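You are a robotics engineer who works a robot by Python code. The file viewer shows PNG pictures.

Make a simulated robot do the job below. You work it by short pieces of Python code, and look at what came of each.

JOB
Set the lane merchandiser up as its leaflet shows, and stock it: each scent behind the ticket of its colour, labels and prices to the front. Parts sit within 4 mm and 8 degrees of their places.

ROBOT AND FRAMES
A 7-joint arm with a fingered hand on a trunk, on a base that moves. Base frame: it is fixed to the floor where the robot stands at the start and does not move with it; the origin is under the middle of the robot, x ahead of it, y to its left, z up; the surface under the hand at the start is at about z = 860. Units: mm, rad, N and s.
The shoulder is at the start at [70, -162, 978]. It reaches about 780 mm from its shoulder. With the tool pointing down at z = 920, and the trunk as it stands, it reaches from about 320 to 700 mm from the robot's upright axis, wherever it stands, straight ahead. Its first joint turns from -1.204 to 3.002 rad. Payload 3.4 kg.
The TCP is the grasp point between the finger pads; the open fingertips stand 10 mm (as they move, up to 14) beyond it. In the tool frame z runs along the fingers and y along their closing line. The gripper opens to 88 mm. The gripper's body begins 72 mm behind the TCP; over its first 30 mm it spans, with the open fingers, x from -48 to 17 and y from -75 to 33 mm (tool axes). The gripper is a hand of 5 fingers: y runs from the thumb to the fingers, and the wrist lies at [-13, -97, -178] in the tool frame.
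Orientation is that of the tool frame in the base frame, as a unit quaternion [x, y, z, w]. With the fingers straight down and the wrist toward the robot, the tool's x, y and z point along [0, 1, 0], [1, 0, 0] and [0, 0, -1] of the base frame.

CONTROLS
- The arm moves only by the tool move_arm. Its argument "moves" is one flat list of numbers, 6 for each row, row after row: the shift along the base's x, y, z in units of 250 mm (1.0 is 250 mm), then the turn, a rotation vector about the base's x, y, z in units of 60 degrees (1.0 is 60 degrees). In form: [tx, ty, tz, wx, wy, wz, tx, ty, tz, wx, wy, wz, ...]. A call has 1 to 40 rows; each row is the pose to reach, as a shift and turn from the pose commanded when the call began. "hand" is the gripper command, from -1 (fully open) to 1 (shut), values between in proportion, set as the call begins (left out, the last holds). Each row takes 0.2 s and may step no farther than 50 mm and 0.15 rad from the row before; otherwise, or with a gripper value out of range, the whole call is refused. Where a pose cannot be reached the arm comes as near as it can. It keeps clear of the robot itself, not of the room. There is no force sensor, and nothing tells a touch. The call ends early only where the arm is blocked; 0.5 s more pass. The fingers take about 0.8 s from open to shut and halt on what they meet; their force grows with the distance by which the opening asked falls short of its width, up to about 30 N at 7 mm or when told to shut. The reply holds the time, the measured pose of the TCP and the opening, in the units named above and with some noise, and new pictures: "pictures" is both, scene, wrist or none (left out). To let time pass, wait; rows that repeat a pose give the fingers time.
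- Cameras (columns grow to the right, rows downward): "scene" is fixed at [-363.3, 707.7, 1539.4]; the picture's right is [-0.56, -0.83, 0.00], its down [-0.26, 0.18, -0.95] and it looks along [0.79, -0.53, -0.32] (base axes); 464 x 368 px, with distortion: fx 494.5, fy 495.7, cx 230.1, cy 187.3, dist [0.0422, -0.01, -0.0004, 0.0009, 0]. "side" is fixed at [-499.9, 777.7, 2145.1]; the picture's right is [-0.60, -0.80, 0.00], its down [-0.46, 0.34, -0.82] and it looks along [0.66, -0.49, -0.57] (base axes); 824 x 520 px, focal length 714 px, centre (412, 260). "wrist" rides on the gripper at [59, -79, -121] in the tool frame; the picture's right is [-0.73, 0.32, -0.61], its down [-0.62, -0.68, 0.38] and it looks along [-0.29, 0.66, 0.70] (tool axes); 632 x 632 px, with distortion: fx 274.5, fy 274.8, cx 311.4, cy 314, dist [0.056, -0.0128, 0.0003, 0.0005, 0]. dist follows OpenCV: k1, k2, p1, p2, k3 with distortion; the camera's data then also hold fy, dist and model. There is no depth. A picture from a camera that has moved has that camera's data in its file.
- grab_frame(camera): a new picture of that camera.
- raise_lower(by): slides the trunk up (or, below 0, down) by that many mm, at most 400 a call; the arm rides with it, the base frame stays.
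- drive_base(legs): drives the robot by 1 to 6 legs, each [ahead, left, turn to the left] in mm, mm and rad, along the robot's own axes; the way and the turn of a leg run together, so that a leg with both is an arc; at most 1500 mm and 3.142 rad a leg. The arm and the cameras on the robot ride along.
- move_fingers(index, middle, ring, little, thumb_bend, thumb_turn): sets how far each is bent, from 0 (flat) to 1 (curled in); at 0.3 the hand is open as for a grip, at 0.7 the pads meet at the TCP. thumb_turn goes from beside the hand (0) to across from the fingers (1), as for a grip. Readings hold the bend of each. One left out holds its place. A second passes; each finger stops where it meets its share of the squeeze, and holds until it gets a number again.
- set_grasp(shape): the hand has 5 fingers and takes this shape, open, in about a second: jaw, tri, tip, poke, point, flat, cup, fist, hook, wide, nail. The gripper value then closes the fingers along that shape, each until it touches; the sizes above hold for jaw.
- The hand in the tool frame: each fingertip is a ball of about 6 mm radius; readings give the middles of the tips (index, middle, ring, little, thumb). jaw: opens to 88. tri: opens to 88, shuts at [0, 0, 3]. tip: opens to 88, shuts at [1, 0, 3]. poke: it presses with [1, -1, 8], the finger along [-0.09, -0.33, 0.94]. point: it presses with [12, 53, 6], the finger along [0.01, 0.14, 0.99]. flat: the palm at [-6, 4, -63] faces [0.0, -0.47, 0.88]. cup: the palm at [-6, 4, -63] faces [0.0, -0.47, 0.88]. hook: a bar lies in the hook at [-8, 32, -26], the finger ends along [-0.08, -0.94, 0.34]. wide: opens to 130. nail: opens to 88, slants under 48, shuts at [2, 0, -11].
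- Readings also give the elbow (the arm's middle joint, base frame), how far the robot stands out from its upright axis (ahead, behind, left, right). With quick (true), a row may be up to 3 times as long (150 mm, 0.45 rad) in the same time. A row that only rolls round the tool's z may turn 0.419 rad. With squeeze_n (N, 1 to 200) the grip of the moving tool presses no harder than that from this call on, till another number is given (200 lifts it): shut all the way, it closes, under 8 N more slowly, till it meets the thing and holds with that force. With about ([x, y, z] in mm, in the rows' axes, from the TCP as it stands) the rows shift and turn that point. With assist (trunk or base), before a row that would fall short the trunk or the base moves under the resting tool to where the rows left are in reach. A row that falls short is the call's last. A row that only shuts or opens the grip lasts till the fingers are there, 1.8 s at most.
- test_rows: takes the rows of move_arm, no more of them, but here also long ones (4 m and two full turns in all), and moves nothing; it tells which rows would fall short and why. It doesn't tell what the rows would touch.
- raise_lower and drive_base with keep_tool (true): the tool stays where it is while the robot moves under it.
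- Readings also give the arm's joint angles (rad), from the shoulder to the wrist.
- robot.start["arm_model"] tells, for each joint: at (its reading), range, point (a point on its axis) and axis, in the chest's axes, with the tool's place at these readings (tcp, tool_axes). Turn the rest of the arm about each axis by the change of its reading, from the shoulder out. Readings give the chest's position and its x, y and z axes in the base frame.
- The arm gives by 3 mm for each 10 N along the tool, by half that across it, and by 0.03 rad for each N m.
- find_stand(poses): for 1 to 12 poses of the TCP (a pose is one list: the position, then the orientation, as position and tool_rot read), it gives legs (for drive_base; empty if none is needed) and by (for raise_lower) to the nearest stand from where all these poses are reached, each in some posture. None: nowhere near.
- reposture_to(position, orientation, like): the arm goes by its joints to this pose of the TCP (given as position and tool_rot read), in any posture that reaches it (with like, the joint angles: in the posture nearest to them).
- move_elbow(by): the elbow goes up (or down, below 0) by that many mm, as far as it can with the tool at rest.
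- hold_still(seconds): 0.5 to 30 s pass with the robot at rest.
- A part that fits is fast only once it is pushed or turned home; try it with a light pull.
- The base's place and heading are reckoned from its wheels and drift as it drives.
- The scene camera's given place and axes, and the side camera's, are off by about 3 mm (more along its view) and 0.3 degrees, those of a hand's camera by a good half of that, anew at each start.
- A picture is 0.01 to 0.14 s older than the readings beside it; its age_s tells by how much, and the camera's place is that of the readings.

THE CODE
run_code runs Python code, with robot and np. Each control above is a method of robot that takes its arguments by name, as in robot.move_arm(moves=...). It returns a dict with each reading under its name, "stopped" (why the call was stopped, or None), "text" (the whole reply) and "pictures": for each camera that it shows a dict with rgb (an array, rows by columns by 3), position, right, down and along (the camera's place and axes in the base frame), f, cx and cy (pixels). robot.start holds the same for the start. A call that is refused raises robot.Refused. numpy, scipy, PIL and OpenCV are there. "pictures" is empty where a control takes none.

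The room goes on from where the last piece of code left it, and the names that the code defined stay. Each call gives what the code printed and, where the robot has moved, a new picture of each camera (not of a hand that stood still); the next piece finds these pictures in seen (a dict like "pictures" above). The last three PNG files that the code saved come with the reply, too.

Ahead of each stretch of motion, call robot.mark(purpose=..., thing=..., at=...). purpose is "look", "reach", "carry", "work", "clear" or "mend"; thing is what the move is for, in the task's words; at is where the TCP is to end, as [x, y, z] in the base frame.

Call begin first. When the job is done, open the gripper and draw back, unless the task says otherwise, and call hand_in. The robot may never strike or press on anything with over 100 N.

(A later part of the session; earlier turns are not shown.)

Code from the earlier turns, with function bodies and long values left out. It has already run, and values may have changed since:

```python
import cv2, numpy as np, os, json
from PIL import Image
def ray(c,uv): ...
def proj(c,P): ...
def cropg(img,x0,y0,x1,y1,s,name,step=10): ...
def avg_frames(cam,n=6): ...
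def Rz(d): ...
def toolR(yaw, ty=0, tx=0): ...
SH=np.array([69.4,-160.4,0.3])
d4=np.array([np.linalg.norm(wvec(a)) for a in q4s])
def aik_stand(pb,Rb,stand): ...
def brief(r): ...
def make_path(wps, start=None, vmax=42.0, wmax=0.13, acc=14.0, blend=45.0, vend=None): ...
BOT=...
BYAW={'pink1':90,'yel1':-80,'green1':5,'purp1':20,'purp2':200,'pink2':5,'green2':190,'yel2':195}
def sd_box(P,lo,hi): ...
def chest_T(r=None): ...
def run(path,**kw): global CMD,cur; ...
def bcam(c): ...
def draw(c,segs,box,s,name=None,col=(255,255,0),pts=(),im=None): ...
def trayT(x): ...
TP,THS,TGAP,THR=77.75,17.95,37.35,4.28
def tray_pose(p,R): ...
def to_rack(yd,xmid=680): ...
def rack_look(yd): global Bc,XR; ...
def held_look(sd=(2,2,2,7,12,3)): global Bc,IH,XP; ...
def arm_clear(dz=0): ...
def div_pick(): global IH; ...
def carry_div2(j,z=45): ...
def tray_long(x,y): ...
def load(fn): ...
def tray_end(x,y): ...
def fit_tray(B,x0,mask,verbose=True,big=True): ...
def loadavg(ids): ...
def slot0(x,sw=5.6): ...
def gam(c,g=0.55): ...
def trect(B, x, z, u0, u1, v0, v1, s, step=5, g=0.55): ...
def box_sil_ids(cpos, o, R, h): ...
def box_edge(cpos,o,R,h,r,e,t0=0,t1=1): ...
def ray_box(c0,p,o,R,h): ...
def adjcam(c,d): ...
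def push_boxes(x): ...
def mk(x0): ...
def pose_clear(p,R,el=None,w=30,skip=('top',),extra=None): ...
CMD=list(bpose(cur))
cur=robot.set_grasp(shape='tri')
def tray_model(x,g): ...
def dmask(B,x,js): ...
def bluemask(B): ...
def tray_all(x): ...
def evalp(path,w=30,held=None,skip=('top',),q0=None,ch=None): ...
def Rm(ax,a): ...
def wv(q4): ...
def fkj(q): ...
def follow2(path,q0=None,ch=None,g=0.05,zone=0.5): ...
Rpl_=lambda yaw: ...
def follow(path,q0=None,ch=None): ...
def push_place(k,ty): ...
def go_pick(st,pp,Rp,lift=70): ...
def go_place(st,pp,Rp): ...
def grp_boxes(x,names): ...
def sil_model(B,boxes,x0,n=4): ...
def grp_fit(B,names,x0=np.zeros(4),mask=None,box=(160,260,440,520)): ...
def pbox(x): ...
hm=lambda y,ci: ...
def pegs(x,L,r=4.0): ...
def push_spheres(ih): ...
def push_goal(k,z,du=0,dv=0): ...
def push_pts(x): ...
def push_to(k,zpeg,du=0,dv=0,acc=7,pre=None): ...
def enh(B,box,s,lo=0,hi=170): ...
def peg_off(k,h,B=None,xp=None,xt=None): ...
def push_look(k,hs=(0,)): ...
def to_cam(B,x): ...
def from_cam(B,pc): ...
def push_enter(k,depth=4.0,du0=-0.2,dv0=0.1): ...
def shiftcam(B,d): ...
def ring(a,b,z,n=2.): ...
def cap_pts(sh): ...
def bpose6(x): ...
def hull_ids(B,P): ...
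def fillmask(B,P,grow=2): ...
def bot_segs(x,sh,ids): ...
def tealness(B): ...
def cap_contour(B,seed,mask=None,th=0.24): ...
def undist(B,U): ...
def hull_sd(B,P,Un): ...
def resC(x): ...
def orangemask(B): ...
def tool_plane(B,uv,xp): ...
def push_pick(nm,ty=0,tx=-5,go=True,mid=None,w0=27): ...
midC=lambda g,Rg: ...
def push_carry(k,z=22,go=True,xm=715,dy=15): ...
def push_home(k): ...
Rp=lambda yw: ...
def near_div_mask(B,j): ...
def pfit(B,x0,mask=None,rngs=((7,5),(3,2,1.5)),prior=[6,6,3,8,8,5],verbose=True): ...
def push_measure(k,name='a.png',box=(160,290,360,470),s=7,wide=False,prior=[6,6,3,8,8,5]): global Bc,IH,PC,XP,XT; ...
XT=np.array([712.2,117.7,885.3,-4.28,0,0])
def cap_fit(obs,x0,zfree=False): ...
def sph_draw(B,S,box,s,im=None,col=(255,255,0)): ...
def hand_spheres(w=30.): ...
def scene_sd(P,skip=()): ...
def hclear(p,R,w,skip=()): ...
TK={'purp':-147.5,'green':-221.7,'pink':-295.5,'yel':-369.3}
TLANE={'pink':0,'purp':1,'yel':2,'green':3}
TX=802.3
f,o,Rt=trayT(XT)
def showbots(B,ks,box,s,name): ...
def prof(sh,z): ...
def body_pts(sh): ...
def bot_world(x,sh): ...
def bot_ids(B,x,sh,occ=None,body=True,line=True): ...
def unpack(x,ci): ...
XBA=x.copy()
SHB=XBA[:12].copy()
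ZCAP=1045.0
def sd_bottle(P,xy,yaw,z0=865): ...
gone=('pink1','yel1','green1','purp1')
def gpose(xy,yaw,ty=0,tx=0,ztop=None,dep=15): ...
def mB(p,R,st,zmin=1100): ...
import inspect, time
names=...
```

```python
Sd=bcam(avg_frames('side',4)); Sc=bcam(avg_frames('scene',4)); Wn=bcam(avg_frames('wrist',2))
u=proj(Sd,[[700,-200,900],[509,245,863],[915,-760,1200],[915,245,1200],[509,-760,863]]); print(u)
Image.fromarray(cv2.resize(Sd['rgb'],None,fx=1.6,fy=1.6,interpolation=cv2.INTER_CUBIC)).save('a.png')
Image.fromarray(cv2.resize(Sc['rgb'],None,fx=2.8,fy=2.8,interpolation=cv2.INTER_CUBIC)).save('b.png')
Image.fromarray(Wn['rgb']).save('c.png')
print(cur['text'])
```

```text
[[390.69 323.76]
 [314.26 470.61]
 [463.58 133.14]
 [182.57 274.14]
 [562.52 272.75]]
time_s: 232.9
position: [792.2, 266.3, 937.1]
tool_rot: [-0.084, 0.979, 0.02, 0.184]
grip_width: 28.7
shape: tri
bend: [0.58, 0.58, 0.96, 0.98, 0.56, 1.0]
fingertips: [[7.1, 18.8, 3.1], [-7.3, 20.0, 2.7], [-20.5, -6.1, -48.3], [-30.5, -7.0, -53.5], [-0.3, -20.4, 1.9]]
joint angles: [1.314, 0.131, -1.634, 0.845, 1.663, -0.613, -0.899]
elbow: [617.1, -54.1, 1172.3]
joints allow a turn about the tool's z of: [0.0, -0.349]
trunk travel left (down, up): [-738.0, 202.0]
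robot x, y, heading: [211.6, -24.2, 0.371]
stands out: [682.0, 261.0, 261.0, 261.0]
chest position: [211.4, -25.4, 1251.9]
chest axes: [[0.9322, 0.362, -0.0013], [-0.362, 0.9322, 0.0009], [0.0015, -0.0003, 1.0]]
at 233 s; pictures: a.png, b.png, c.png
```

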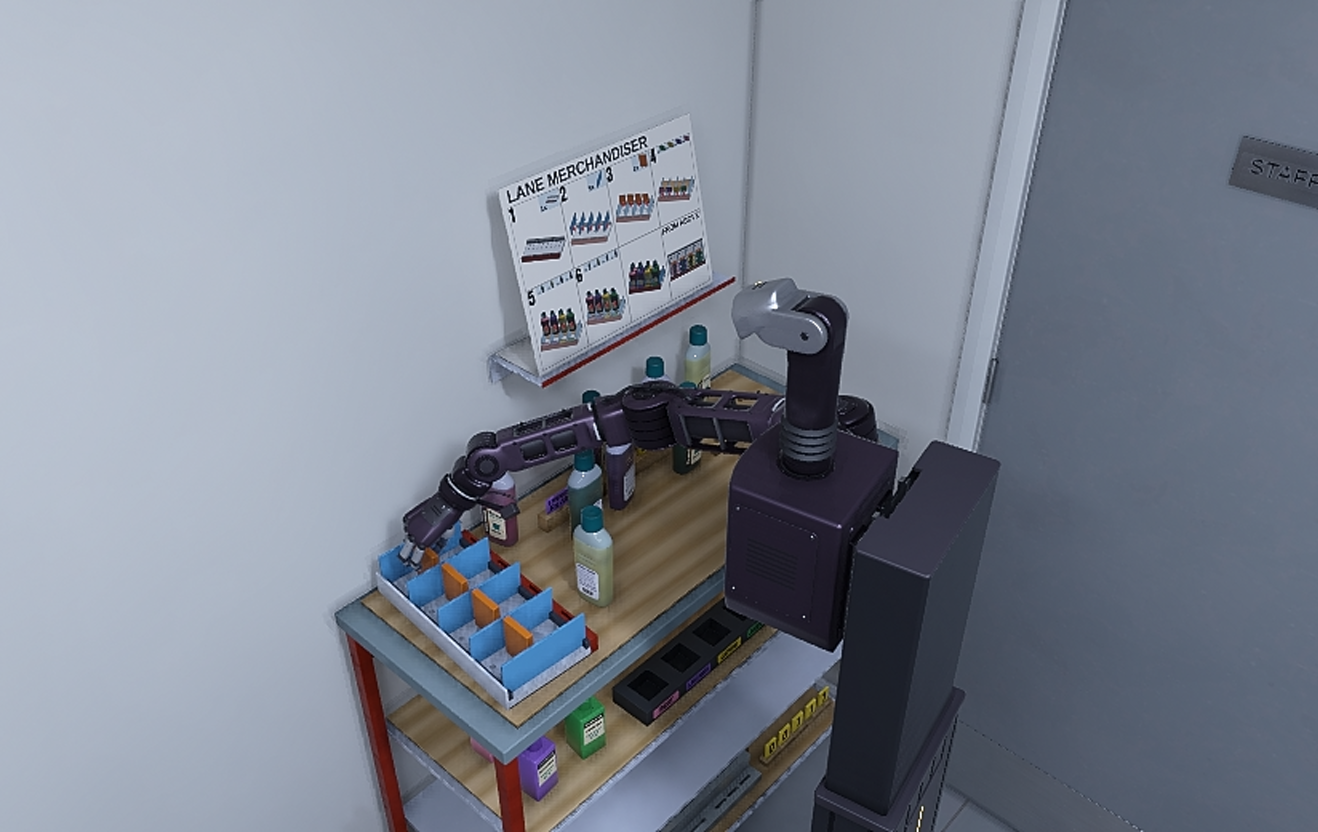

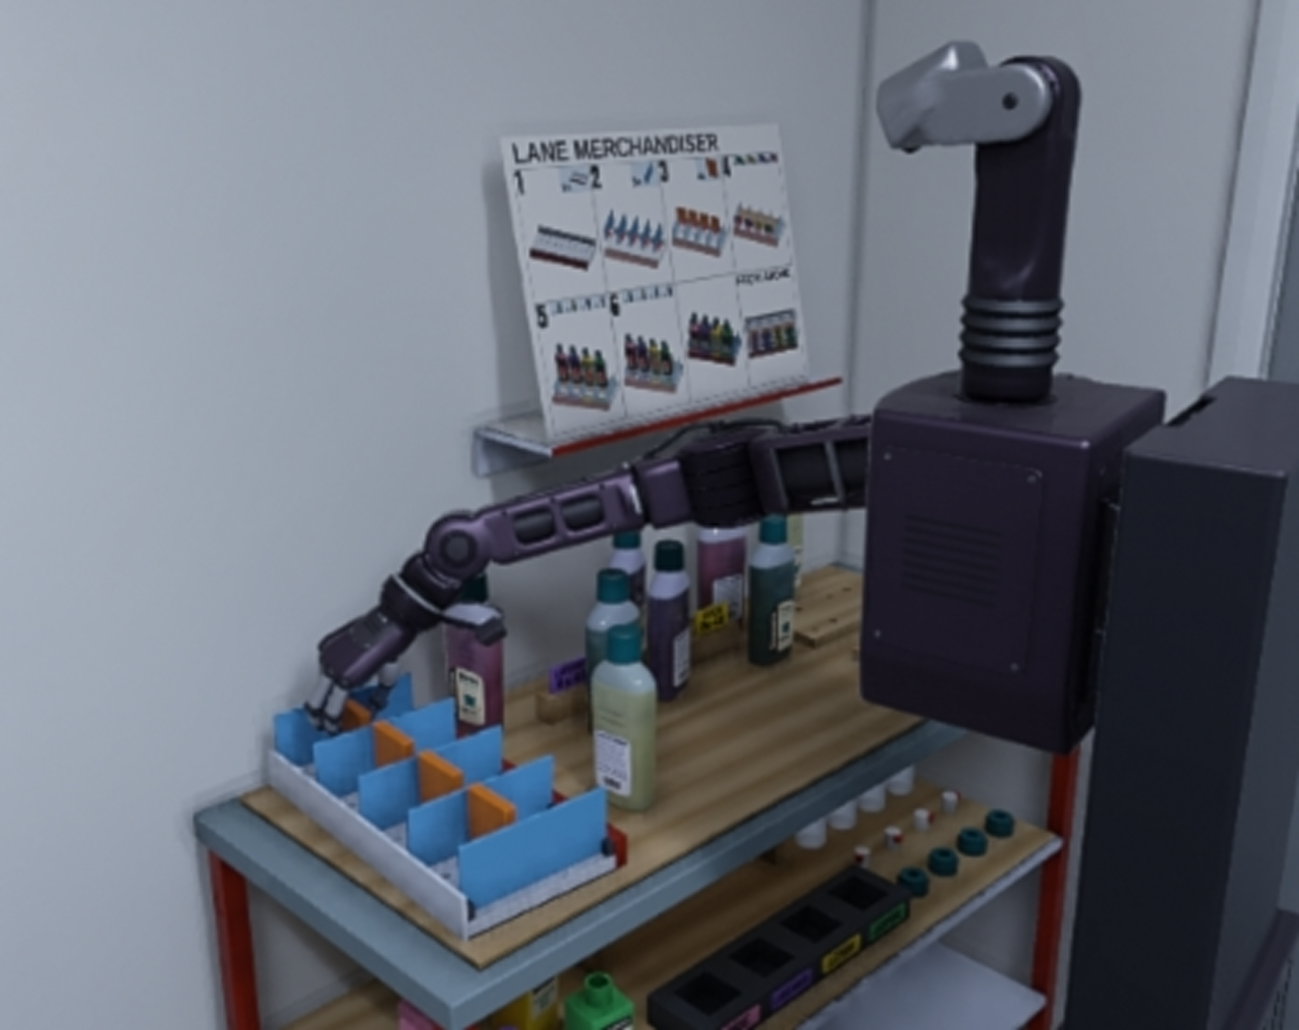

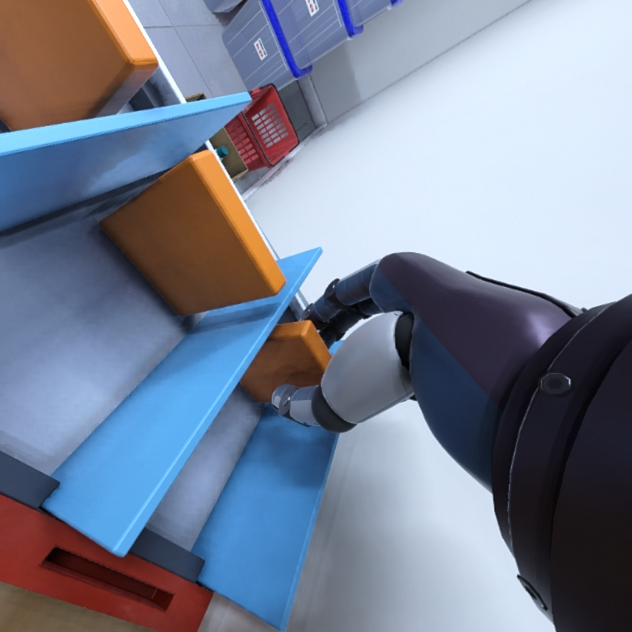

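```python
print(SH,TK,TX,TLANE)
import itertools
def tkpose_rack(c,ty=-15,tx=0,yaw=0): return np.array([TX,TK[c],912.]),toolR(yaw,ty,tx)
def tkpose_tray(k,ty=-15,tx=0,yaw=0): return trayT(XT)[0]((k-1.5)*TP,-99.1,35),toolR(yaw+85.7,ty,tx)
def bestyaw(xy,yaws,st,ty=0,z=None):
    r=[(mB(*gpose(xy,y,ty,ztop=z),st)[0],y) for y in yaws]; return max(r)
t0=time.time(); res=[]
for x,y,h,z in itertools.product([140,170,200],[-40,20,80,140],[-30,-20,-10,0],[1280,1330,1380]):
    st=(x,y,h,z)
    a=bestyaw(BOT['pink1'],[0,20],st)[0]
    if a<0.15: continue
    b=[mB(*gpose(BOT['yel1'],30),st)[0],mB(*gpose(BOT['green1'],45),st)[0],mB(*gpose(BOT['purp1'],45),st)[0],mB(*gpose(BOT['purp2'],-60,64),st)[0]]
    c=[mB(*gpose((625,yy),yw),st)[0] for yy,yw in [(-190,10),(-265,-5),(-340,-5),(-415,60),(-480,50)]]
    res.append((min([a]+b+c),st,np.round([a]+b+c,2)))
res.sort(key=lambda r:-r[0])
for r in res[:14]: print(r[1],r[2])
print(time.time()-t0)
```

```text
[  69.4 -160.4    0.3] {'purp': -147.5, 'green': -221.7, 'pink': -295.5, 'yel': -369.3} 802.3 {'pink': 0, 'purp': 1, 'yel': 2, 'green': 3}
(170, -40, 0, 1380) [0.46 0.51 0.83 0.8  0.77 0.43 0.43 0.54 0.54 0.47]
(140, -40, 0, 1280) [0.38 0.48 0.74 0.67 0.61 0.39 0.38 0.49 0.42 0.38]
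(200, -40, -10, 1380) [0.37 0.49 0.81 0.79 0.73 0.42 0.43 0.52 0.54 0.5 ]
(170, -40, 0, 1330) [0.59 0.42 0.76 0.73 0.76 0.33 0.34 0.45 0.5  0.45]
(170, -40, -10, 1280) [0.33 0.49 0.72 0.66 0.63 0.38 0.39 0.48 0.44 0.39]
(200, -40, -10, 1330) [0.43 0.43 0.74 0.73 0.74 0.32 0.33 0.43 0.53 0.49]
(200, 20, 0, 1380) [0.75 0.36 0.83 0.78 0.69 0.35 0.41 0.57 0.4  0.32]
(200, -40, 0, 1380) [0.67 0.4  0.83 0.84 0.82 0.32 0.33 0.43 0.58 0.51]
(200, 20, -10, 1380) [0.53 0.47 0.8  0.72 0.64 0.45 0.49 0.64 0.4  0.29]
(200, 20, -10, 1330) [0.58 0.38 0.77 0.69 0.86 0.36 0.4  0.55 0.37 0.29]
(200, 20, -10, 1280) [0.6  0.31 0.72 0.63 0.65 0.29 0.34 0.49 0.34 0.27]
(170, -40, 0, 1280) [0.64 0.36 0.72 0.68 0.6  0.27 0.28 0.39 0.41 0.38]
(200, -40, -10, 1280) [0.46 0.37 0.73 0.71 0.53 0.26 0.27 0.36 0.47 0.43]
(200, 20, 0, 1330) [0.7  0.26 0.76 0.74 0.84 0.26 0.31 0.48 0.39 0.31]
1.2871451377868652
at 233 s; pictures: none, as the robot has not moved
```

```python
o_,Rc_=chest_T(); hd0=np.degrees(np.arctan2(Rc_[1,0],Rc_[0,0])); print(o_,hd0)
for z in (1330,1380,1410,1440):
    st=(o_[0],o_[1],hd0,z); print('z',z)
    for nm,xy in list(BOT.items())[:4]+[('p%d'%-yy,(635,yy)) for yy in(-190,-265,-340,-415,-480)]:
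        print('  ',nm.ljust(7),np.round([mB(*gpose(xy,yw),st)[0] for yw in(-30,-15,0,20,40,60,80,100)],2))
    print('   purp2 side',np.round([mB(*gpose(BOT['purp2'],al-90,64),st)[0] for al in(0,15,30,45)],2))
    for yy in(-190,-340,-480): print('   side park',yy,np.round([mB(*gpose((635,yy),al-90,64),st)[0] for al in(0,15,30,45,60,75,90)],2))
    print('   tickets',np.round([mB(*tkpose_rack(c),st)[0] for c in TK],2),np.round([mB(*tkpose_tray(k),st)[0] for k in range(4)],2))
```

```text
[ 202.56  -65.62 1251.9 ] 10.122619443173303
z 1330
   pink1   [ 0.29  0.36  0.49  0.63  0.76  0.73  0.42 -1.  ]
   yel1    [0.1  0.1  0.14 0.21 0.24 0.33 0.45 0.59]
   green1  [0.18 0.24 0.35 0.55 0.66 0.75 0.68 0.47]
   purp1   [0.23 0.38 0.51 0.71 0.79 0.69 0.5  0.27]
   p190    [0.03 0.07 0.13 0.17 0.26 0.38 0.52 0.58]
   p265    [0.01 0.14 0.16 0.23 0.35 0.49 0.62 0.45]
   p340    [ 0.15  0.02  0.27  0.28  0.3  -1.    0.48  0.29]
   p415    [0.28 0.2  0.15 0.15 0.2  0.32 0.31 0.16]
   p480    [0.15 0.1  0.08 0.11 0.21 0.35 0.18 0.02]
   purp2 side [-1.    0.27  0.36  0.53]
   side park -190 [-1.   -1.   -1.   -1.    0.13  0.31  0.54]
   side park -340 [-1.   -1.    0.13 -1.    0.29  0.35 -1.  ]
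   side park -480 [-1.    0.26  0.22  0.22  0.29 -0.6   0.07]
   tickets [0.41 0.49 0.59 0.73] [0.57 0.82 0.84 0.42]
z 1380
   pink1   [ 0.31  0.42  0.52  0.69  0.8   0.61  0.23 -1.  ]
   yel1    [0.07 0.07 0.12 0.25 0.34 0.42 0.54 0.68]
   green1  [0.19 0.27 0.39 0.61 0.74 0.83 0.74 0.51]
   purp1   [0.28 0.43 0.57 0.8  0.85 0.76 0.52 0.28]
   p190    [0.03 0.08 0.22 0.27 0.36 0.48 0.61 0.64]
   p265    [0.08 0.21 0.26 0.33 0.44 0.58 0.72 0.51]
   p340    [ 0.22  0.32  0.37  0.11 -1.    0.51  0.61  0.4 ]
   p415    [-1.    0.34  0.3   0.29  0.34  0.14  0.42  0.24]
   p480    [0.3  0.24 0.23 0.26 0.33 0.26 0.25 0.06]
   purp2 side [0.28 0.27 0.36 0.47]
   side park -190 [-1.   -1.   -1.    0.06  0.26  0.41  0.7 ]
   side park -340 [-1.   -1.    0.12  0.41  0.54  0.56  0.39]
   side park -480 [-1.    0.22 -1.   -0.94  0.44  0.3  -1.  ]
   tickets [0.49 0.56 0.69 0.75] [ 0.73  0.86  0.79 -1.  ]
z 1410
   pink1   [ 0.34  0.44  0.56  0.73  0.72  0.5  -0.09 -1.  ]
   yel1    [0.07 0.07 0.12 0.27 0.41 0.49 0.61 0.75]
   green1  [0.19 0.3  0.42 0.65 0.81 0.85 0.77 0.51]
   purp1   [0.31 0.47 0.62 0.86 0.86 0.8  0.53 0.27]
   p190    [0.04 0.09 0.24 0.35 0.43 0.55 0.68 0.67]
   p265    [0.1  0.23 0.34 0.41 0.51 0.64 0.79 0.59]
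   p340    [0.25 0.4  0.44 0.51 0.44 0.6  0.59 0.43]
   p415    [ 0.47 -1.    0.11  0.31 -1.    0.48  0.44  0.26]
   p480    [0.39 0.34 0.33 0.27 0.15 0.32 0.24 0.06]
   purp2 side [0.31 0.18 0.41 0.52]
   side park -190 [-1.   -1.   -1.    0.08  0.29  0.49  0.81]
   side park -340 [-1.   -1.    0.11  0.38  0.56  0.65  0.47]
   side park -480 [ 0.01  0.21  0.39  0.47  0.4   0.23 -1.  ]
   tickets [0.54 0.63 0.71 0.6 ] [ 0.83  0.84  0.64 -1.  ]
z 1440
   pink1   [ 0.39  0.47  0.59  0.72  0.61  0.36 -1.   -1.  ]
   yel1    [0.08 0.08 0.11 0.28 0.49 0.57 0.69 0.76]
   green1  [0.22 0.33 0.45 0.7  0.86 0.87 0.74 0.5 ]
   purp1   [0.35 0.5  0.66 0.86 0.87 0.78 0.54 0.25]
   p190    [0.06 0.12 0.27 0.43 0.51 0.63 0.76 0.7 ]
   p265    [0.12 0.26 0.42 0.49 0.59 0.72 0.77 0.57]
   p340    [0.29 0.48 0.52 0.61 0.46 0.72 0.62 0.45]
   p415    [0.52 0.55 0.39 0.23 0.26 0.42 0.43 0.27]
   p480    [ 0.5  -1.   -1.02 -0.9   0.05  0.37  0.23  0.02]
   purp2 side [0.29 0.23 0.44 0.61]
   side park -190 [-1.   -1.   -1.    0.13  0.33  0.55  0.81]
   side park -340 [-1.   -1.    0.12  0.36  0.53  0.6   0.43]
   side park -480 [ 0.03  0.21  0.37  0.43  0.39  0.13 -1.  ]
   tickets [0.45 0.54 0.53 0.39] [ 0.86  0.79  0.45 -1.  ]
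at 233 s; pictures: none, as the robot has not moved
```

```python
def lane_xy(k,v): return trayT(XT)[0]((k-1.5)*TP,v,0)[:2]
ZT=885.3+178
t0=time.time(); res=[]
for x,y,h,z in itertools.product([90,140,190],[-40,20,80,140,200],[-20,-10,0,10,20],[1330,1410]):
    st=(x,y,h,z)
    a=[max(min(mB(*gpose(lane_xy(k,-64),yw,ztop=ZT+dz),st)[0] for dz in(0,85)) for yw in(8,)) for k in range(4)]
    if min(a)<0.15: continue
    c=[mB(*gpose((635,yy),yw),st)[0] for yy,yw in [(-190,10),(-265,40),(-340,40),(-415,40)]]
    res.append((min(a+c[:3]),st,np.round(a,2),np.round(c,2)))
res.sort(key=lambda r:-r[0])
for r in res[:14]: print(*r[1:])
print(time.time()-t0)
```

```text
(140, 20, 0, 1330) [0.32 0.42 0.5  0.38] [0.53 0.78 0.7  0.54]
(190, 20, -10, 1330) [0.3  0.4  0.44 0.33] [0.43 0.73 0.71 0.6 ]
(140, 80, 0, 1330) [0.3  0.42 0.5  0.54] [0.61 0.74 0.57 0.33]
(90, 80, 10, 1330) [0.33 0.43 0.5  0.29] [ 0.74  0.69  0.5  -1.  ]
(190, 140, -20, 1330) [0.28 0.48 0.54 0.36] [ 0.73  0.65  0.43 -1.  ]
(140, 80, 0, 1410) [0.3  0.43 0.53 0.28] [ 0.77  0.82  0.61 -1.  ]
(190, -40, 0, 1330) [0.28 0.36 0.45 0.42] [0.29 0.52 0.68 0.64]
(140, 140, -10, 1330) [0.36 0.49 0.56 0.27] [ 0.75  0.6   0.32 -1.  ]
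(90, -40, 20, 1330) [0.29 0.36 0.44 0.26] [0.5  0.49 0.37 0.37]
(140, -40, 10, 1330) [0.26 0.35 0.44 0.49] [0.39 0.63 0.57 0.49]
(190, 80, -10, 1410) [0.26 0.4  0.51 0.43] [0.67 0.84 0.68 0.3 ]
(140, 20, 10, 1330) [0.26 0.36 0.45 0.52] [0.44 0.6  0.5  0.53]
(90, 80, 20, 1410) [0.25 0.41 0.54 0.37] [ 0.59  0.41  0.43 -1.  ]
(90, 20, 20, 1330) [0.24 0.36 0.46 0.49] [0.56 0.38 0.37 0.32]
1.4299473762512207
at 233 s; pictures: none, as the robot has not moved
```

```python
def topv(B,z,x0,x1,y0,y1,s):
    ys=np.arange(y1,y0,-1/s); xs=np.arange(x1,x0,-1/s); Y,X=np.meshgrid(ys,xs); U=proj(B,np.stack([X,Y,np.full_like(X,z)],-1)).astype(np.float32)
    im=cv2.remap(B['rgb'],U[...,0],U[...,1],cv2.INTER_CUBIC).copy()
    for x in range(int(np.ceil(x0/50)*50),x1,50): r=int((x1-x)*s); cv2.line(im,(0,r),(14,r),(255,255,0),1); cv2.putText(im,str(x),(16,r+4),0,0.45,(255,255,0),1)
    for y in range(int(np.ceil(y0/50)*50),y1,50): c=int((y1-y)*s); cv2.line(im,(c,0),(c,14),(255,255,0),1); cv2.putText(im,str(y),(c-14,28),0,0.45,(255,255,0),1)
    return im
Image.fromarray(np.vstack([topv(gam(Sd,.8),866,470,800,-560,260,1.6),topv(gam(Sc,.8),866,470,800,-560,260,1.6)])).save('a.png')
```

```text
at 233 s; pictures: a.png
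```

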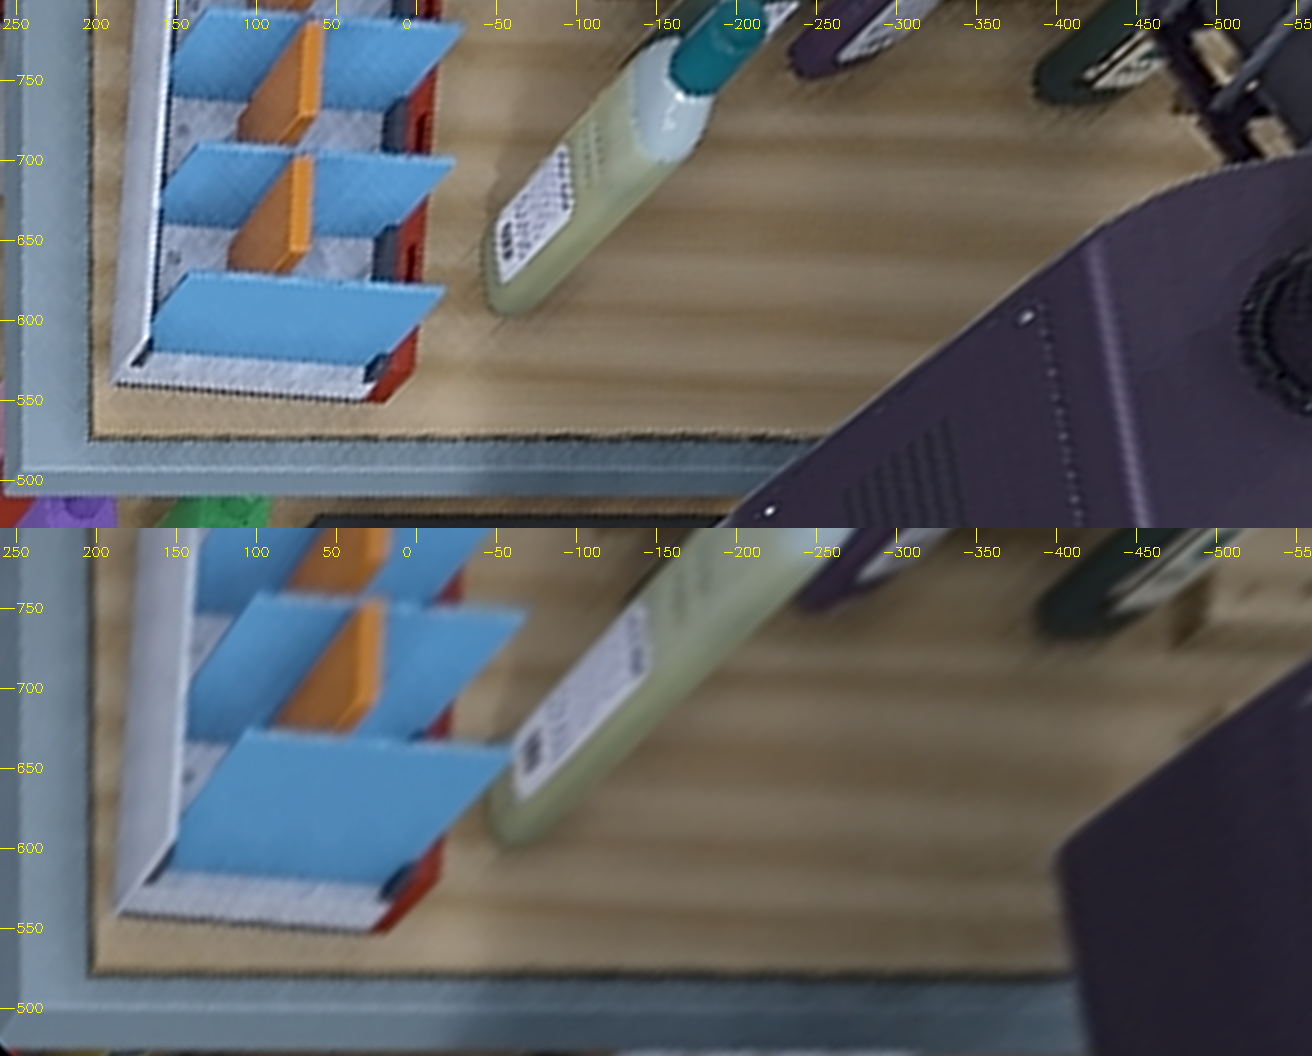

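```python
TKIN={}   # tickets already in the tray
_scene_sd0=scene_sd
def scene_sd(P,skip=()):
    d=_scene_sd0(P,skip); Q=(P-XT[:3])@Rz(XT[3])
    for c,y in TK.items():
        if 't'+c in skip: continue
        if c in TKIN: u=(TLANE[c]-1.5)*TP; d['t'+c]=sd_box(Q,[u-28,-101.5,0],[u+28,-96.5,45])
        else: d['t'+c]=sd_box(P,[TX-3,y-28,880],[TX+3,y+28,924])
    if 'blk' not in skip: d['blk']=sd_box(P,[712,-658,860],[812,-462,884])
    if 'rack' not in skip: d['rack']=sd_box(P,[540,-685,860],[665,-505,890])
    return d
def bot_sph(p,R,xy,yaw,ztop):
    S=[]
    for dz in(160,125,95,65):
        for b in(-15.5,0,15.5): S.append([0,b,-dz,18])
    for a_ in np.arange(0,360,30): S.append([15*np.cos(np.radians(a_)),28*np.sign(np.sin(np.radians(a_)))*abs(np.sin(np.radians(a_)))**.6,-174,3.5])
    S+=[[0,0,-42,19],[0,0,-15,17]]
    S=np.array(S,float); W=S[:,:3]@Rz(yaw).T+[xy[0],xy[1],ztop]; return np.c_[(W-p)@R,S[:,3]]
DEP=17; WB=56
def bpath_reach(start,g,Rg,zt=1078,via=(),up=True):
    w=[]
    if up and start[0][2]<zt-5: w.append((np.r_[start[0][:2],zt],start[1],22))
    w+=list(via)+[(np.r_[g[:2],max(zt,g[2]+45)],Rg,22),(g,Rg)]
    return make_path(w,start=start,acc=13,vend=(22,12))
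def bpath_carry(start,g,Rg,lift=22,via=()):
    P0=[(start[0]+[0,0,3],start[1])]
    w=[(start[0]+[0,0,lift],start[1],min(14,lift*.6))]+list(via)+[(g+[0,0,lift],Rg,min(14,lift*.6)),(g,Rg)]
    return P0+make_path(w,start=P0[0],acc=11,vmax=36,vend=(10,6))
def simA(zc,plan,verbose=True):
    global BOT,BYAW
    B0,Y0=dict(BOT),dict(BYAW); o,Rch=chest_T(); dz=zc-o[2]; ch=(o+[0,0,dz],Rch); q=np.array(cur['joint angles']); st=(CMD[0]+[0,0,dz],CMD[1]); out=[]
    try:
        for k,fn in plan:
            r,c,xy,turn=fn(st)
            e=evalp(r,WB,None,('top',k),q,ch); out.append(e)
            if verbose: print(k,'reach',e)
            if e is None: break
            q=e['qe']; e=evalp(c,34,bot_sph(*r[-1],BOT[k],BYAW[k],ZCAP),('top',k),q,ch); out.append(e)
            if verbose: print(k,'carry',e)
            if e is None: break
            q=e['qe']; st=c[-1]; BOT[k]=list(xy); BYAW[k]+=turn
    finally:
        Bn,Yn=BOT,BYAW; BOT,BYAW=B0,Y0
    return out,Bn,Yn,q,st
def topmove(k,y0,xy,y1,via=(),lift=22,ty=0):
    def fn(st):
        g,Rg=gpose(BOT[k],y0,ty,dep=DEP); s,Rs=gpose(xy,y1,ty,dep=DEP)
        return bpath_reach(st,g,Rg),bpath_carry((g,Rg),s,Rs,lift,[(gpose(v[:2],v[2],ty,dep=DEP)[0]+[0,0,lift],toolR(v[2],ty),40) for v in via]),xy,y1-y0
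    return k,fn
def sidemove(k,a0,xy,a1,via=(),lift=72,ty=64,back=55):
    def fn(st):
        g,Rg=gpose(BOT[k],a0-90,ty,dep=DEP); s,Rs=gpose(xy,a1-90,ty,dep=DEP); d=np.array([np.cos(np.radians(a0)),np.sin(np.radians(a0)),0])
        w=[(np.r_[st[0][:2],1080],st[1],22),(g-d*120+[0,0,45],Rg,40),(g-d*back+[0,0,8],Rg,20),(g,Rg)]
        return make_path(w,start=st,acc=13,vend=(22,12)),bpath_carry((g,Rg),s,Rs,lift,[(gpose(v[:2],v[2]-90,ty,dep=DEP)[0]+[0,0,lift],toolR(v[2]-90,ty),40) for v in via]),xy,a1-a0
    return k,fn
planA=[topmove('pink1',0,(566,-262),85,via=[(720,-68,22),(660,-122,40)]),topmove('purp1',55,(637,-292),5),sidemove('purp2',30,(628,-385),62,via=[(740,-290,35)]),topmove('green1',62,(637,-228),8),topmove('yel1',45,(637,-163),30)]
for zc in(1380,1420):
    print(zc); out=simA(zc,planA)
```

```text
1380
pink1 reach {'cl': 15, 'k': 'ledge', 'm': np.float64(0.32), 'dq': np.float64(0.27), 'q2': np.float64(0.45), 'n': 18, 'qe': array([ 1.26,  0.42, -1.65,  1.25,  0.71, -1.03,  1.32])}
pink1 carry {'cl': 7, 'k': 'ledge', 'm': np.float64(0.34), 'dq': np.float64(0.46), 'q2': np.float64(1.49), 'n': 18, 'qe': array([ 1.53,  1.46, -2.2 ,  2.02,  1.97, -0.57, -1.18])}
purp1 reach {'cl': -8, 'k': 'ledge', 'm': np.float64(0.38), 'dq': np.float64(0.12), 'q2': np.float64(1.51), 'n': 11, 'qe': array([ 1.47,  1.07, -2.04,  1.45,  2.14, -0.46, -0.83])}
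purp1 carry {'cl': 3, 'k': 'ledge', 'm': np.float64(0.11), 'dq': np.float64(0.56), 'q2': np.float64(1.44), 'n': 13, 'qe': array([ 1.47,  1.41, -2.19,  2.19,  0.31, -0.82,  1.51])}
purp2 reach None
1420
pink1 reach {'cl': 15, 'k': 'ledge', 'm': np.float64(0.37), 'dq': np.float64(0.28), 'q2': np.float64(0.43), 'n': 18, 'qe': array([ 1.16,  0.38, -1.62,  1.14,  0.64, -0.96,  1.3 ])}
pink1 carry {'cl': 7, 'k': 'ledge', 'm': np.float64(0.0), 'dq': np.float64(0.66), 'q2': np.float64(1.39), 'n': 18, 'qe': array([ 1.48,  1.36, -2.3 ,  1.93,  2.12, -0.43, -1.36])}
purp1 reach {'cl': -8, 'k': 'ledge', 'm': np.float64(0.27), 'dq': np.float64(0.12), 'q2': np.float64(1.43), 'n': 11, 'qe': array([ 1.38,  1.  , -2.07,  1.35,  2.33, -0.39, -1.03])}
purp1 carry None
at 233 s; pictures: none, as the robot has not moved
```

```python
def sc(e): 
    return -9 if e is None else min((e['cl']-6)/12,(e['m']-0.05)/0.25,(0.62-e['dq'])/0.25,(1.95-e['q2'])/0.3,1.3)
def stand_state(stand,zt=1080):
    o,Rch=chest_T(); q=np.array(cur['joint angles']); p,R=CMD
    dz=stand[3]-o[2]; 
    if p[2]+dz<zt-25:
        pa=make_path([(np.r_[p[:2],zt-25-dz],R)]); q=follow(pa)[-1][0]; p=pa[-1][0]
    Rn=Rz(stand[2]); on=np.array([stand[0],stand[1],stand[3]]); T=Rn@Rch.T
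    return (on,Rn),q,(on+T@(p-o),T@R)
def beam(stand,steps,width=3,verbose=True):
    global BOT,BYAW
    B0,Y0=dict(BOT),dict(BYAW); ch,q,st=stand_state(stand); Bm=[(2,0,q,st,dict(BOT),dict(BYAW),[])]
    try:
        for opts in steps:
            N=[]
            for s0,tot,q,st,Bk,Yk,hist in Bm:
                BOT,BYAW=Bk,Yk; cache={}
                for key,tag,(k,fn) in opts:
                    r,c,xy,turn=fn(st)
                    if key not in cache: cache[key]=evalp(r,WB,None,('top',k),q,ch)
                    e1=cache[key]
                    if sc(e1)<0.1: continue
                    e2=evalp(c,34,bot_sph(*r[-1],BOT[k],BYAW[k],ZCAP),('top',k),e1['qe'],ch); s=min(sc(e1),sc(e2))
                    if s<0: continue
                    N.append((min(s0,s),tot+sc(e1)+sc(e2),e2['qe'],c[-1],{**BOT,k:list(xy)},{**BYAW,k:BYAW[k]+turn},hist+[(k,tag,e1,e2)]))
            N.sort(key=lambda n:-(n[0]+0.1*n[1]))
            if not N: print(stand,'dead at',opts[0][2][0]); return Bm
            Bm=N[:width]
    finally: BOT,BYAW=B0,Y0
    if verbose:
        print(stand,round(Bm[0][0],2))
        for k,tag,e1,e2 in Bm[0][6]: print('   ',k,tag,*['| cl %d %s m %.2f dq %.2f q2 %.2f'%(e['cl'],e['k'],e['m'],e['dq'],e['q2']) for e in(e1,e2)])
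    return Bm
def optsA():
    A=[((y0,ty),(y0,y1,ty),topmove('pink1',y0,(566,-262),y1,via=[(725,-62,y0+8),(660,-122,y0+30)],ty=ty)) for y0 in(-15,0) for y1 in(65,85) for ty in(0,-12)]
    P=[((y0,ty),(y0,y1,ty),topmove('purp1',y0,(637,-292),y1,ty=ty)) for y0 in(35,50) for y1 in(-10,5) for ty in(0,-15)]
    S=[((a0,ty),(a0,a1,ty),sidemove('purp2',a0,(628,-385),a1,via=[(740,-290,a0+5)],ty=ty)) for a0 in(20,35,50) for a1 in(50,70) for ty in(58,68)]
    G=[((y0,ty),(y0,y1,ty),topmove('green1',y0,(637,-228),y1,ty=ty)) for y0 in(45,62) for y1 in(0,15) for ty in(0,-12)]
    Y=[((y0,),(y0,y1),topmove('yel1',y0,(637,-163),y1)) for y0,y1 in((20,10),(35,25),(50,40))]
    return [A,P,S,G,Y]
t0=time.time()
for stand in [(202.6,-65.6,10.1,1380),(170,-40,0,1370),(140,-60,5,1310)]:
    beam(stand,optsA(),2); print(time.time()-t0)
```

```text
(202.6, -65.6, 10.1, 1380) dead at purp1
2.8917996883392334
(170, -40, 0, 1370) dead at purp1
6.103001832962036
(140, -60, 5, 1310) dead at purp1
9.096096515655518
at 233 s; pictures: none, as the robot has not moved
```

```python
def parts_clear(p,R,w,key,el=None):
    H=hand_spheres(w); d=scene_sd(H[:,:3]@R.T+p)[key]-H[:,3]; i=d.argmin(); return round(d[i]),H[i].round()
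for k in('purp1','green1','pink1'):
  for ty in(0,-12,-24):
    print(k,ty,[(y,)+tuple(parts_clear(gpose(BOT[k],y,ty,dep=DEP)[0]+[0,0,dz],toolR(y,ty),WB,'ledge')[0] for dz in(0,25,47)) for y in(-15,0,15,30,45,60,75)])
print(parts_clear(gpose(BOT['purp1'],30,0,dep=DEP)[0]+[0,0,47],toolR(30,0),WB,'ledge'))
```

```text
purp1 0 [(-15, 34, 13, 1), (0, 34, 13, 1), (15, 29, 10, -6), (30, 24, 5, -12), (45, 17, -1, -14), (60, 7, -4, -14), (75, -4, -13, -17)]
purp1 -12 [(-15, 32, 12, -2), (0, 31, 10, -3), (15, 29, 8, -5), (30, 26, 6, -5), (45, 24, 6, -5), (60, 21, 6, -5), (75, 15, 3, -5)]
purp1 -24 [(-15, 29, 9, -3), (0, 30, 9, -5), (15, 31, 10, -6), (30, 32, 11, -5), (45, 33, 13, -3), (60, 34, 16, 1), (75, 33, 18, 6)]
green1 0 [(-15, 46, 30, 15), (0, 47, 30, 17), (15, 42, 24, 11), (30, 38, 19, 5), (45, 33, 15, 3), (60, 26, 12, 2), (75, 15, 8, 2)]
green1 -12 [(-15, 45, 27, 14), (0, 43, 28, 15), (15, 41, 24, 12), (30, 39, 22, 9), (45, 39, 22, 8), (60, 37, 22, 9), (75, 34, 23, 12)]
green1 -24 [(-15, 42, 27, 14), (0, 42, 26, 15), (15, 43, 25, 16), (30, 44, 25, 16), (45, 46, 27, 19), (60, 48, 30, 22), (75, 51, 34, 27)]
pink1 0 [(-15, 28, 21, 14), (0, 16, 15, 16), (15, -1, 1, 6), (30, -18, -13, 0), (45, -30, -21, -7), (60, -38, -25, -10), (75, -41, -27, -10)]
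pink1 -12 [(-15, 47, 35, 26), (0, 40, 37, 31), (15, 28, 28, 30), (30, 10, 12, 19), (45, -8, -5, 7), (60, -23, -17, -2), (75, -33, -23, -8)]
pink1 -24 [(-15, 61, 47, 42), (0, 63, 52, 46), (15, 53, 52, 50), (30, 39, 39, 41), (45, 20, 20, 24), (60, -1, 0, 7), (75, -22, -20, -8)]
(-12, array([-31.,  11., -76.,  15.]))
at 233 s; pictures: none, as the robot has not moved
```

```python
def boxsegs(a,b):
    C=np.array(list(itertools.product(*zip(a,b))),float); return [(C[i],C[j]) for i in range(8) for j in range(i) if (C[i]!=C[j]).sum()==1]
sg=boxsegs([785,-600,1155],[915,-110,1180])
a=draw(Sd,sg,(295,160,475,260),7); b=draw(Sc,sg,(160,115,310,180),8.4)
Image.fromarray(np.vstack([a[:,:1260],b[:,:1260]])).save('a.png')
a=cropg(Sd['rgb'],295,160,475,260,7,None); b=cropg(Sc['rgb'],160,115,310,180,8.4,None)
Image.fromarray(np.vstack([a[:,:1260],b[:,:1260]])).save('b.png')
```

```text
at 233 s; pictures: a.png, b.png
```

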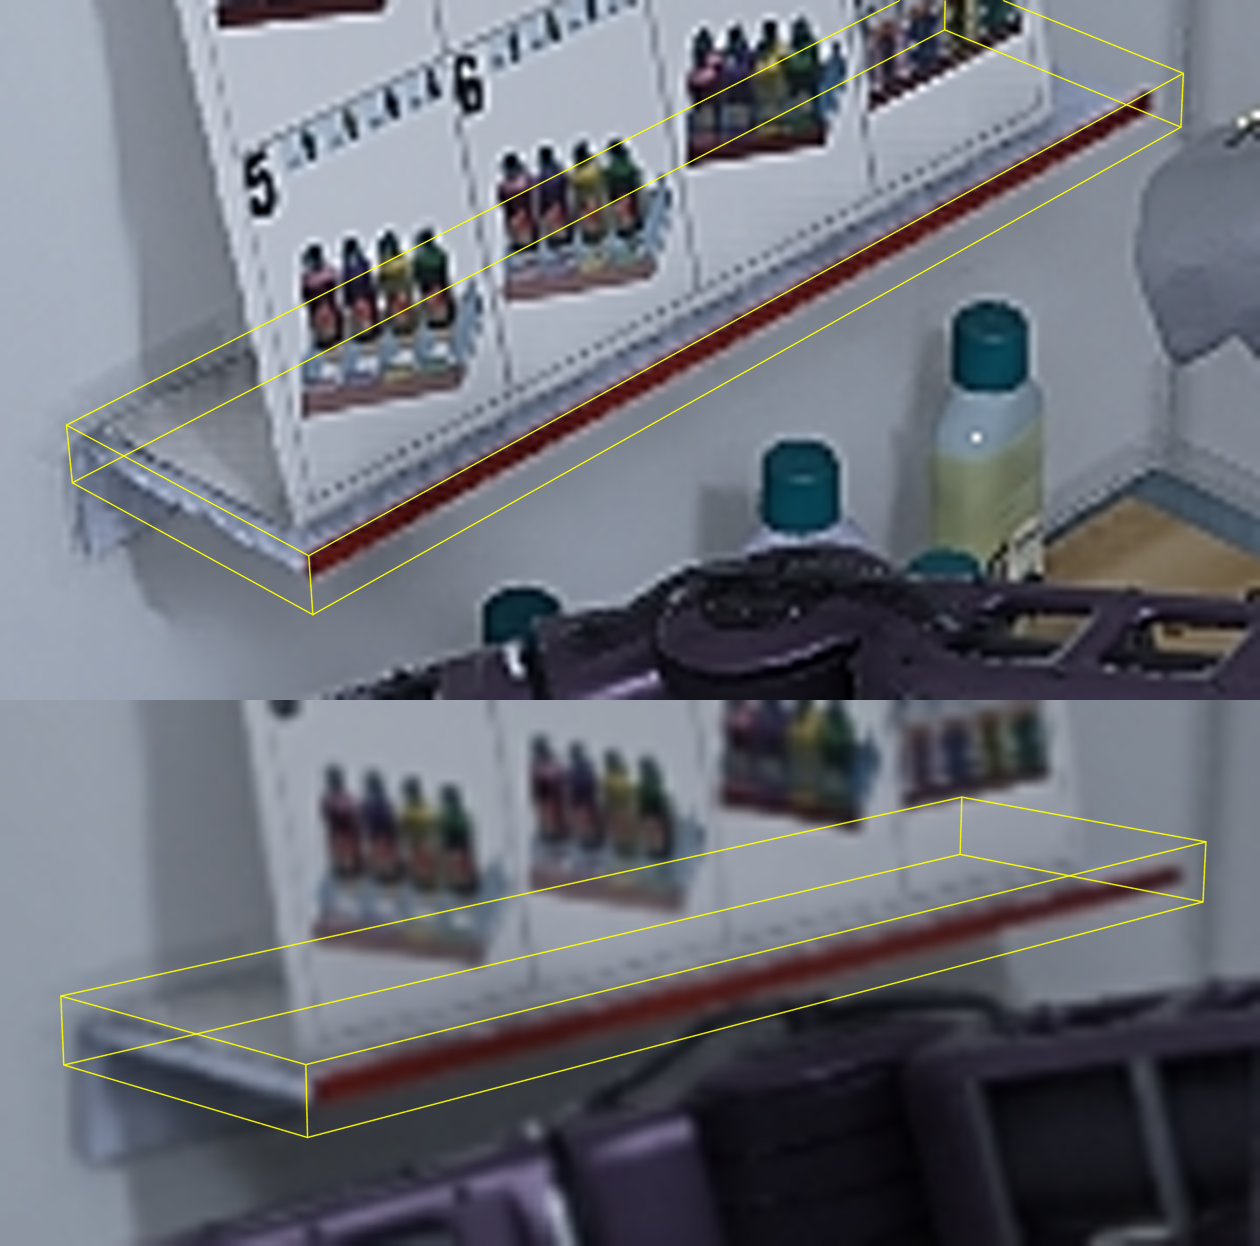

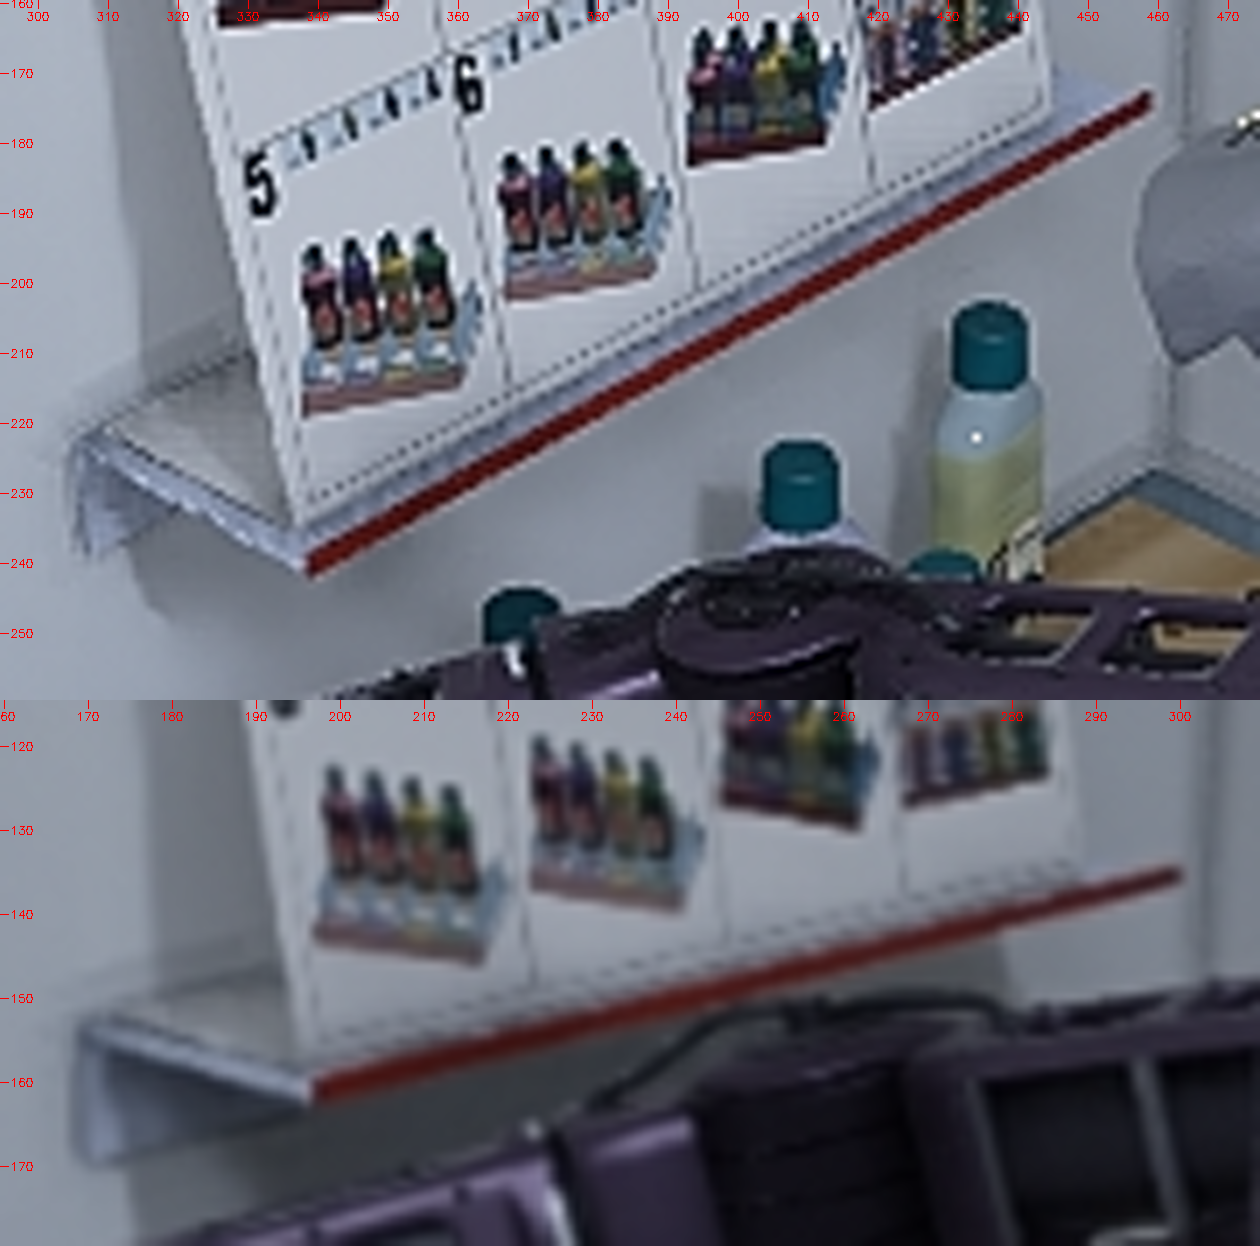

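```python
def tri2(obs):
    A=np.zeros((3,3)); b=np.zeros(3); rs=[ray(c,uv) for c,uv in obs]
    for o,v in rs: M=np.eye(3)-np.outer(v,v); A+=M; b+=M@o
    P=np.linalg.solve(A,b); return P.round(1),[round(float(np.linalg.norm(np.cross(P-o,v))),1) for o,v in rs]
print(tri2([(Sd,(338.6,240.7)),(Sc,(196.8,160.8))]))
print(tri2([(Sd,(458.8,173.8)),(Sc,(300.0,135.2))]))
print(tri2([(Sd,(306.5,221)),(Sc,(168.5,152.5))]))
print(tri2([(Sd,(307,239)),(Sc,(168.5,169.5))]))
for k in('yel2','pink2','purp2'): print(k,proj(Sd,np.r_[BOT[k],ZCAP]))
print(tri2([(Sd,(384.3,320.3)),(Sc,(223.3,224.5))]), proj(Sd,np.r_[BOT['yel1'],ZCAP]),proj(Sc,np.r_[BOT['yel1'],ZCAP]))
```

```text
(array([ 790.3, -115.9, 1169.5]), [1.3, 1.3])
(array([ 794.7, -593.7, 1166.4]), [1.7, 1.7])
(array([ 924. , -123.9, 1167.5]), [0.7, 0.7])
(array([ 919.7, -117.1, 1116.9]), [0.1, 0.1])
yel2 [438.13 206.57]
pink2 [411.1  226.41]
purp2 [371.   247.91]
(array([ 606.1,  -61.6, 1048.4]), [14.9, 14.9]) [371.28 321.12] [222.78 225.03]
at 233 s; pictures: none, as the robot has not moved
```

```python
off=np.array([2.5,2.2]); offc=np.array([-0.3,0.3])
print(tri2([(Sd,np.array((338.6,240.7))+off),(Sc,np.array((196.8,160.8))+offc)]))
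print(tri2([(Sd,np.array((458.8,173.8))+off),(Sc,np.array((300.0,135.2))+offc)]))
print(tri2([(Sd,np.array((306.5,221))+off),(Sc,np.array((168.5,152.5))+offc)]))
ks=list(BOT)
a=showbots(Sd,ks,(290,190,460,390),4.5,None); b=showbots(Sc,ks,(150,170,300,300),5.1,None)
Image.fromarray(np.hstack([a,np.vstack([b,np.zeros((a.shape[0]-b.shape[0],b.shape[1],3),np.uint8)])])).save('a.png')
```

```text
(array([ 776.7, -107.4, 1173. ]), [2.0, 2.0])
(array([ 782.3, -582.8, 1168.6]), [2.7, 2.7])
(array([ 907.9, -114.5, 1171.4]), [4.0, 4.0])
at 233 s; pictures: a.png
```

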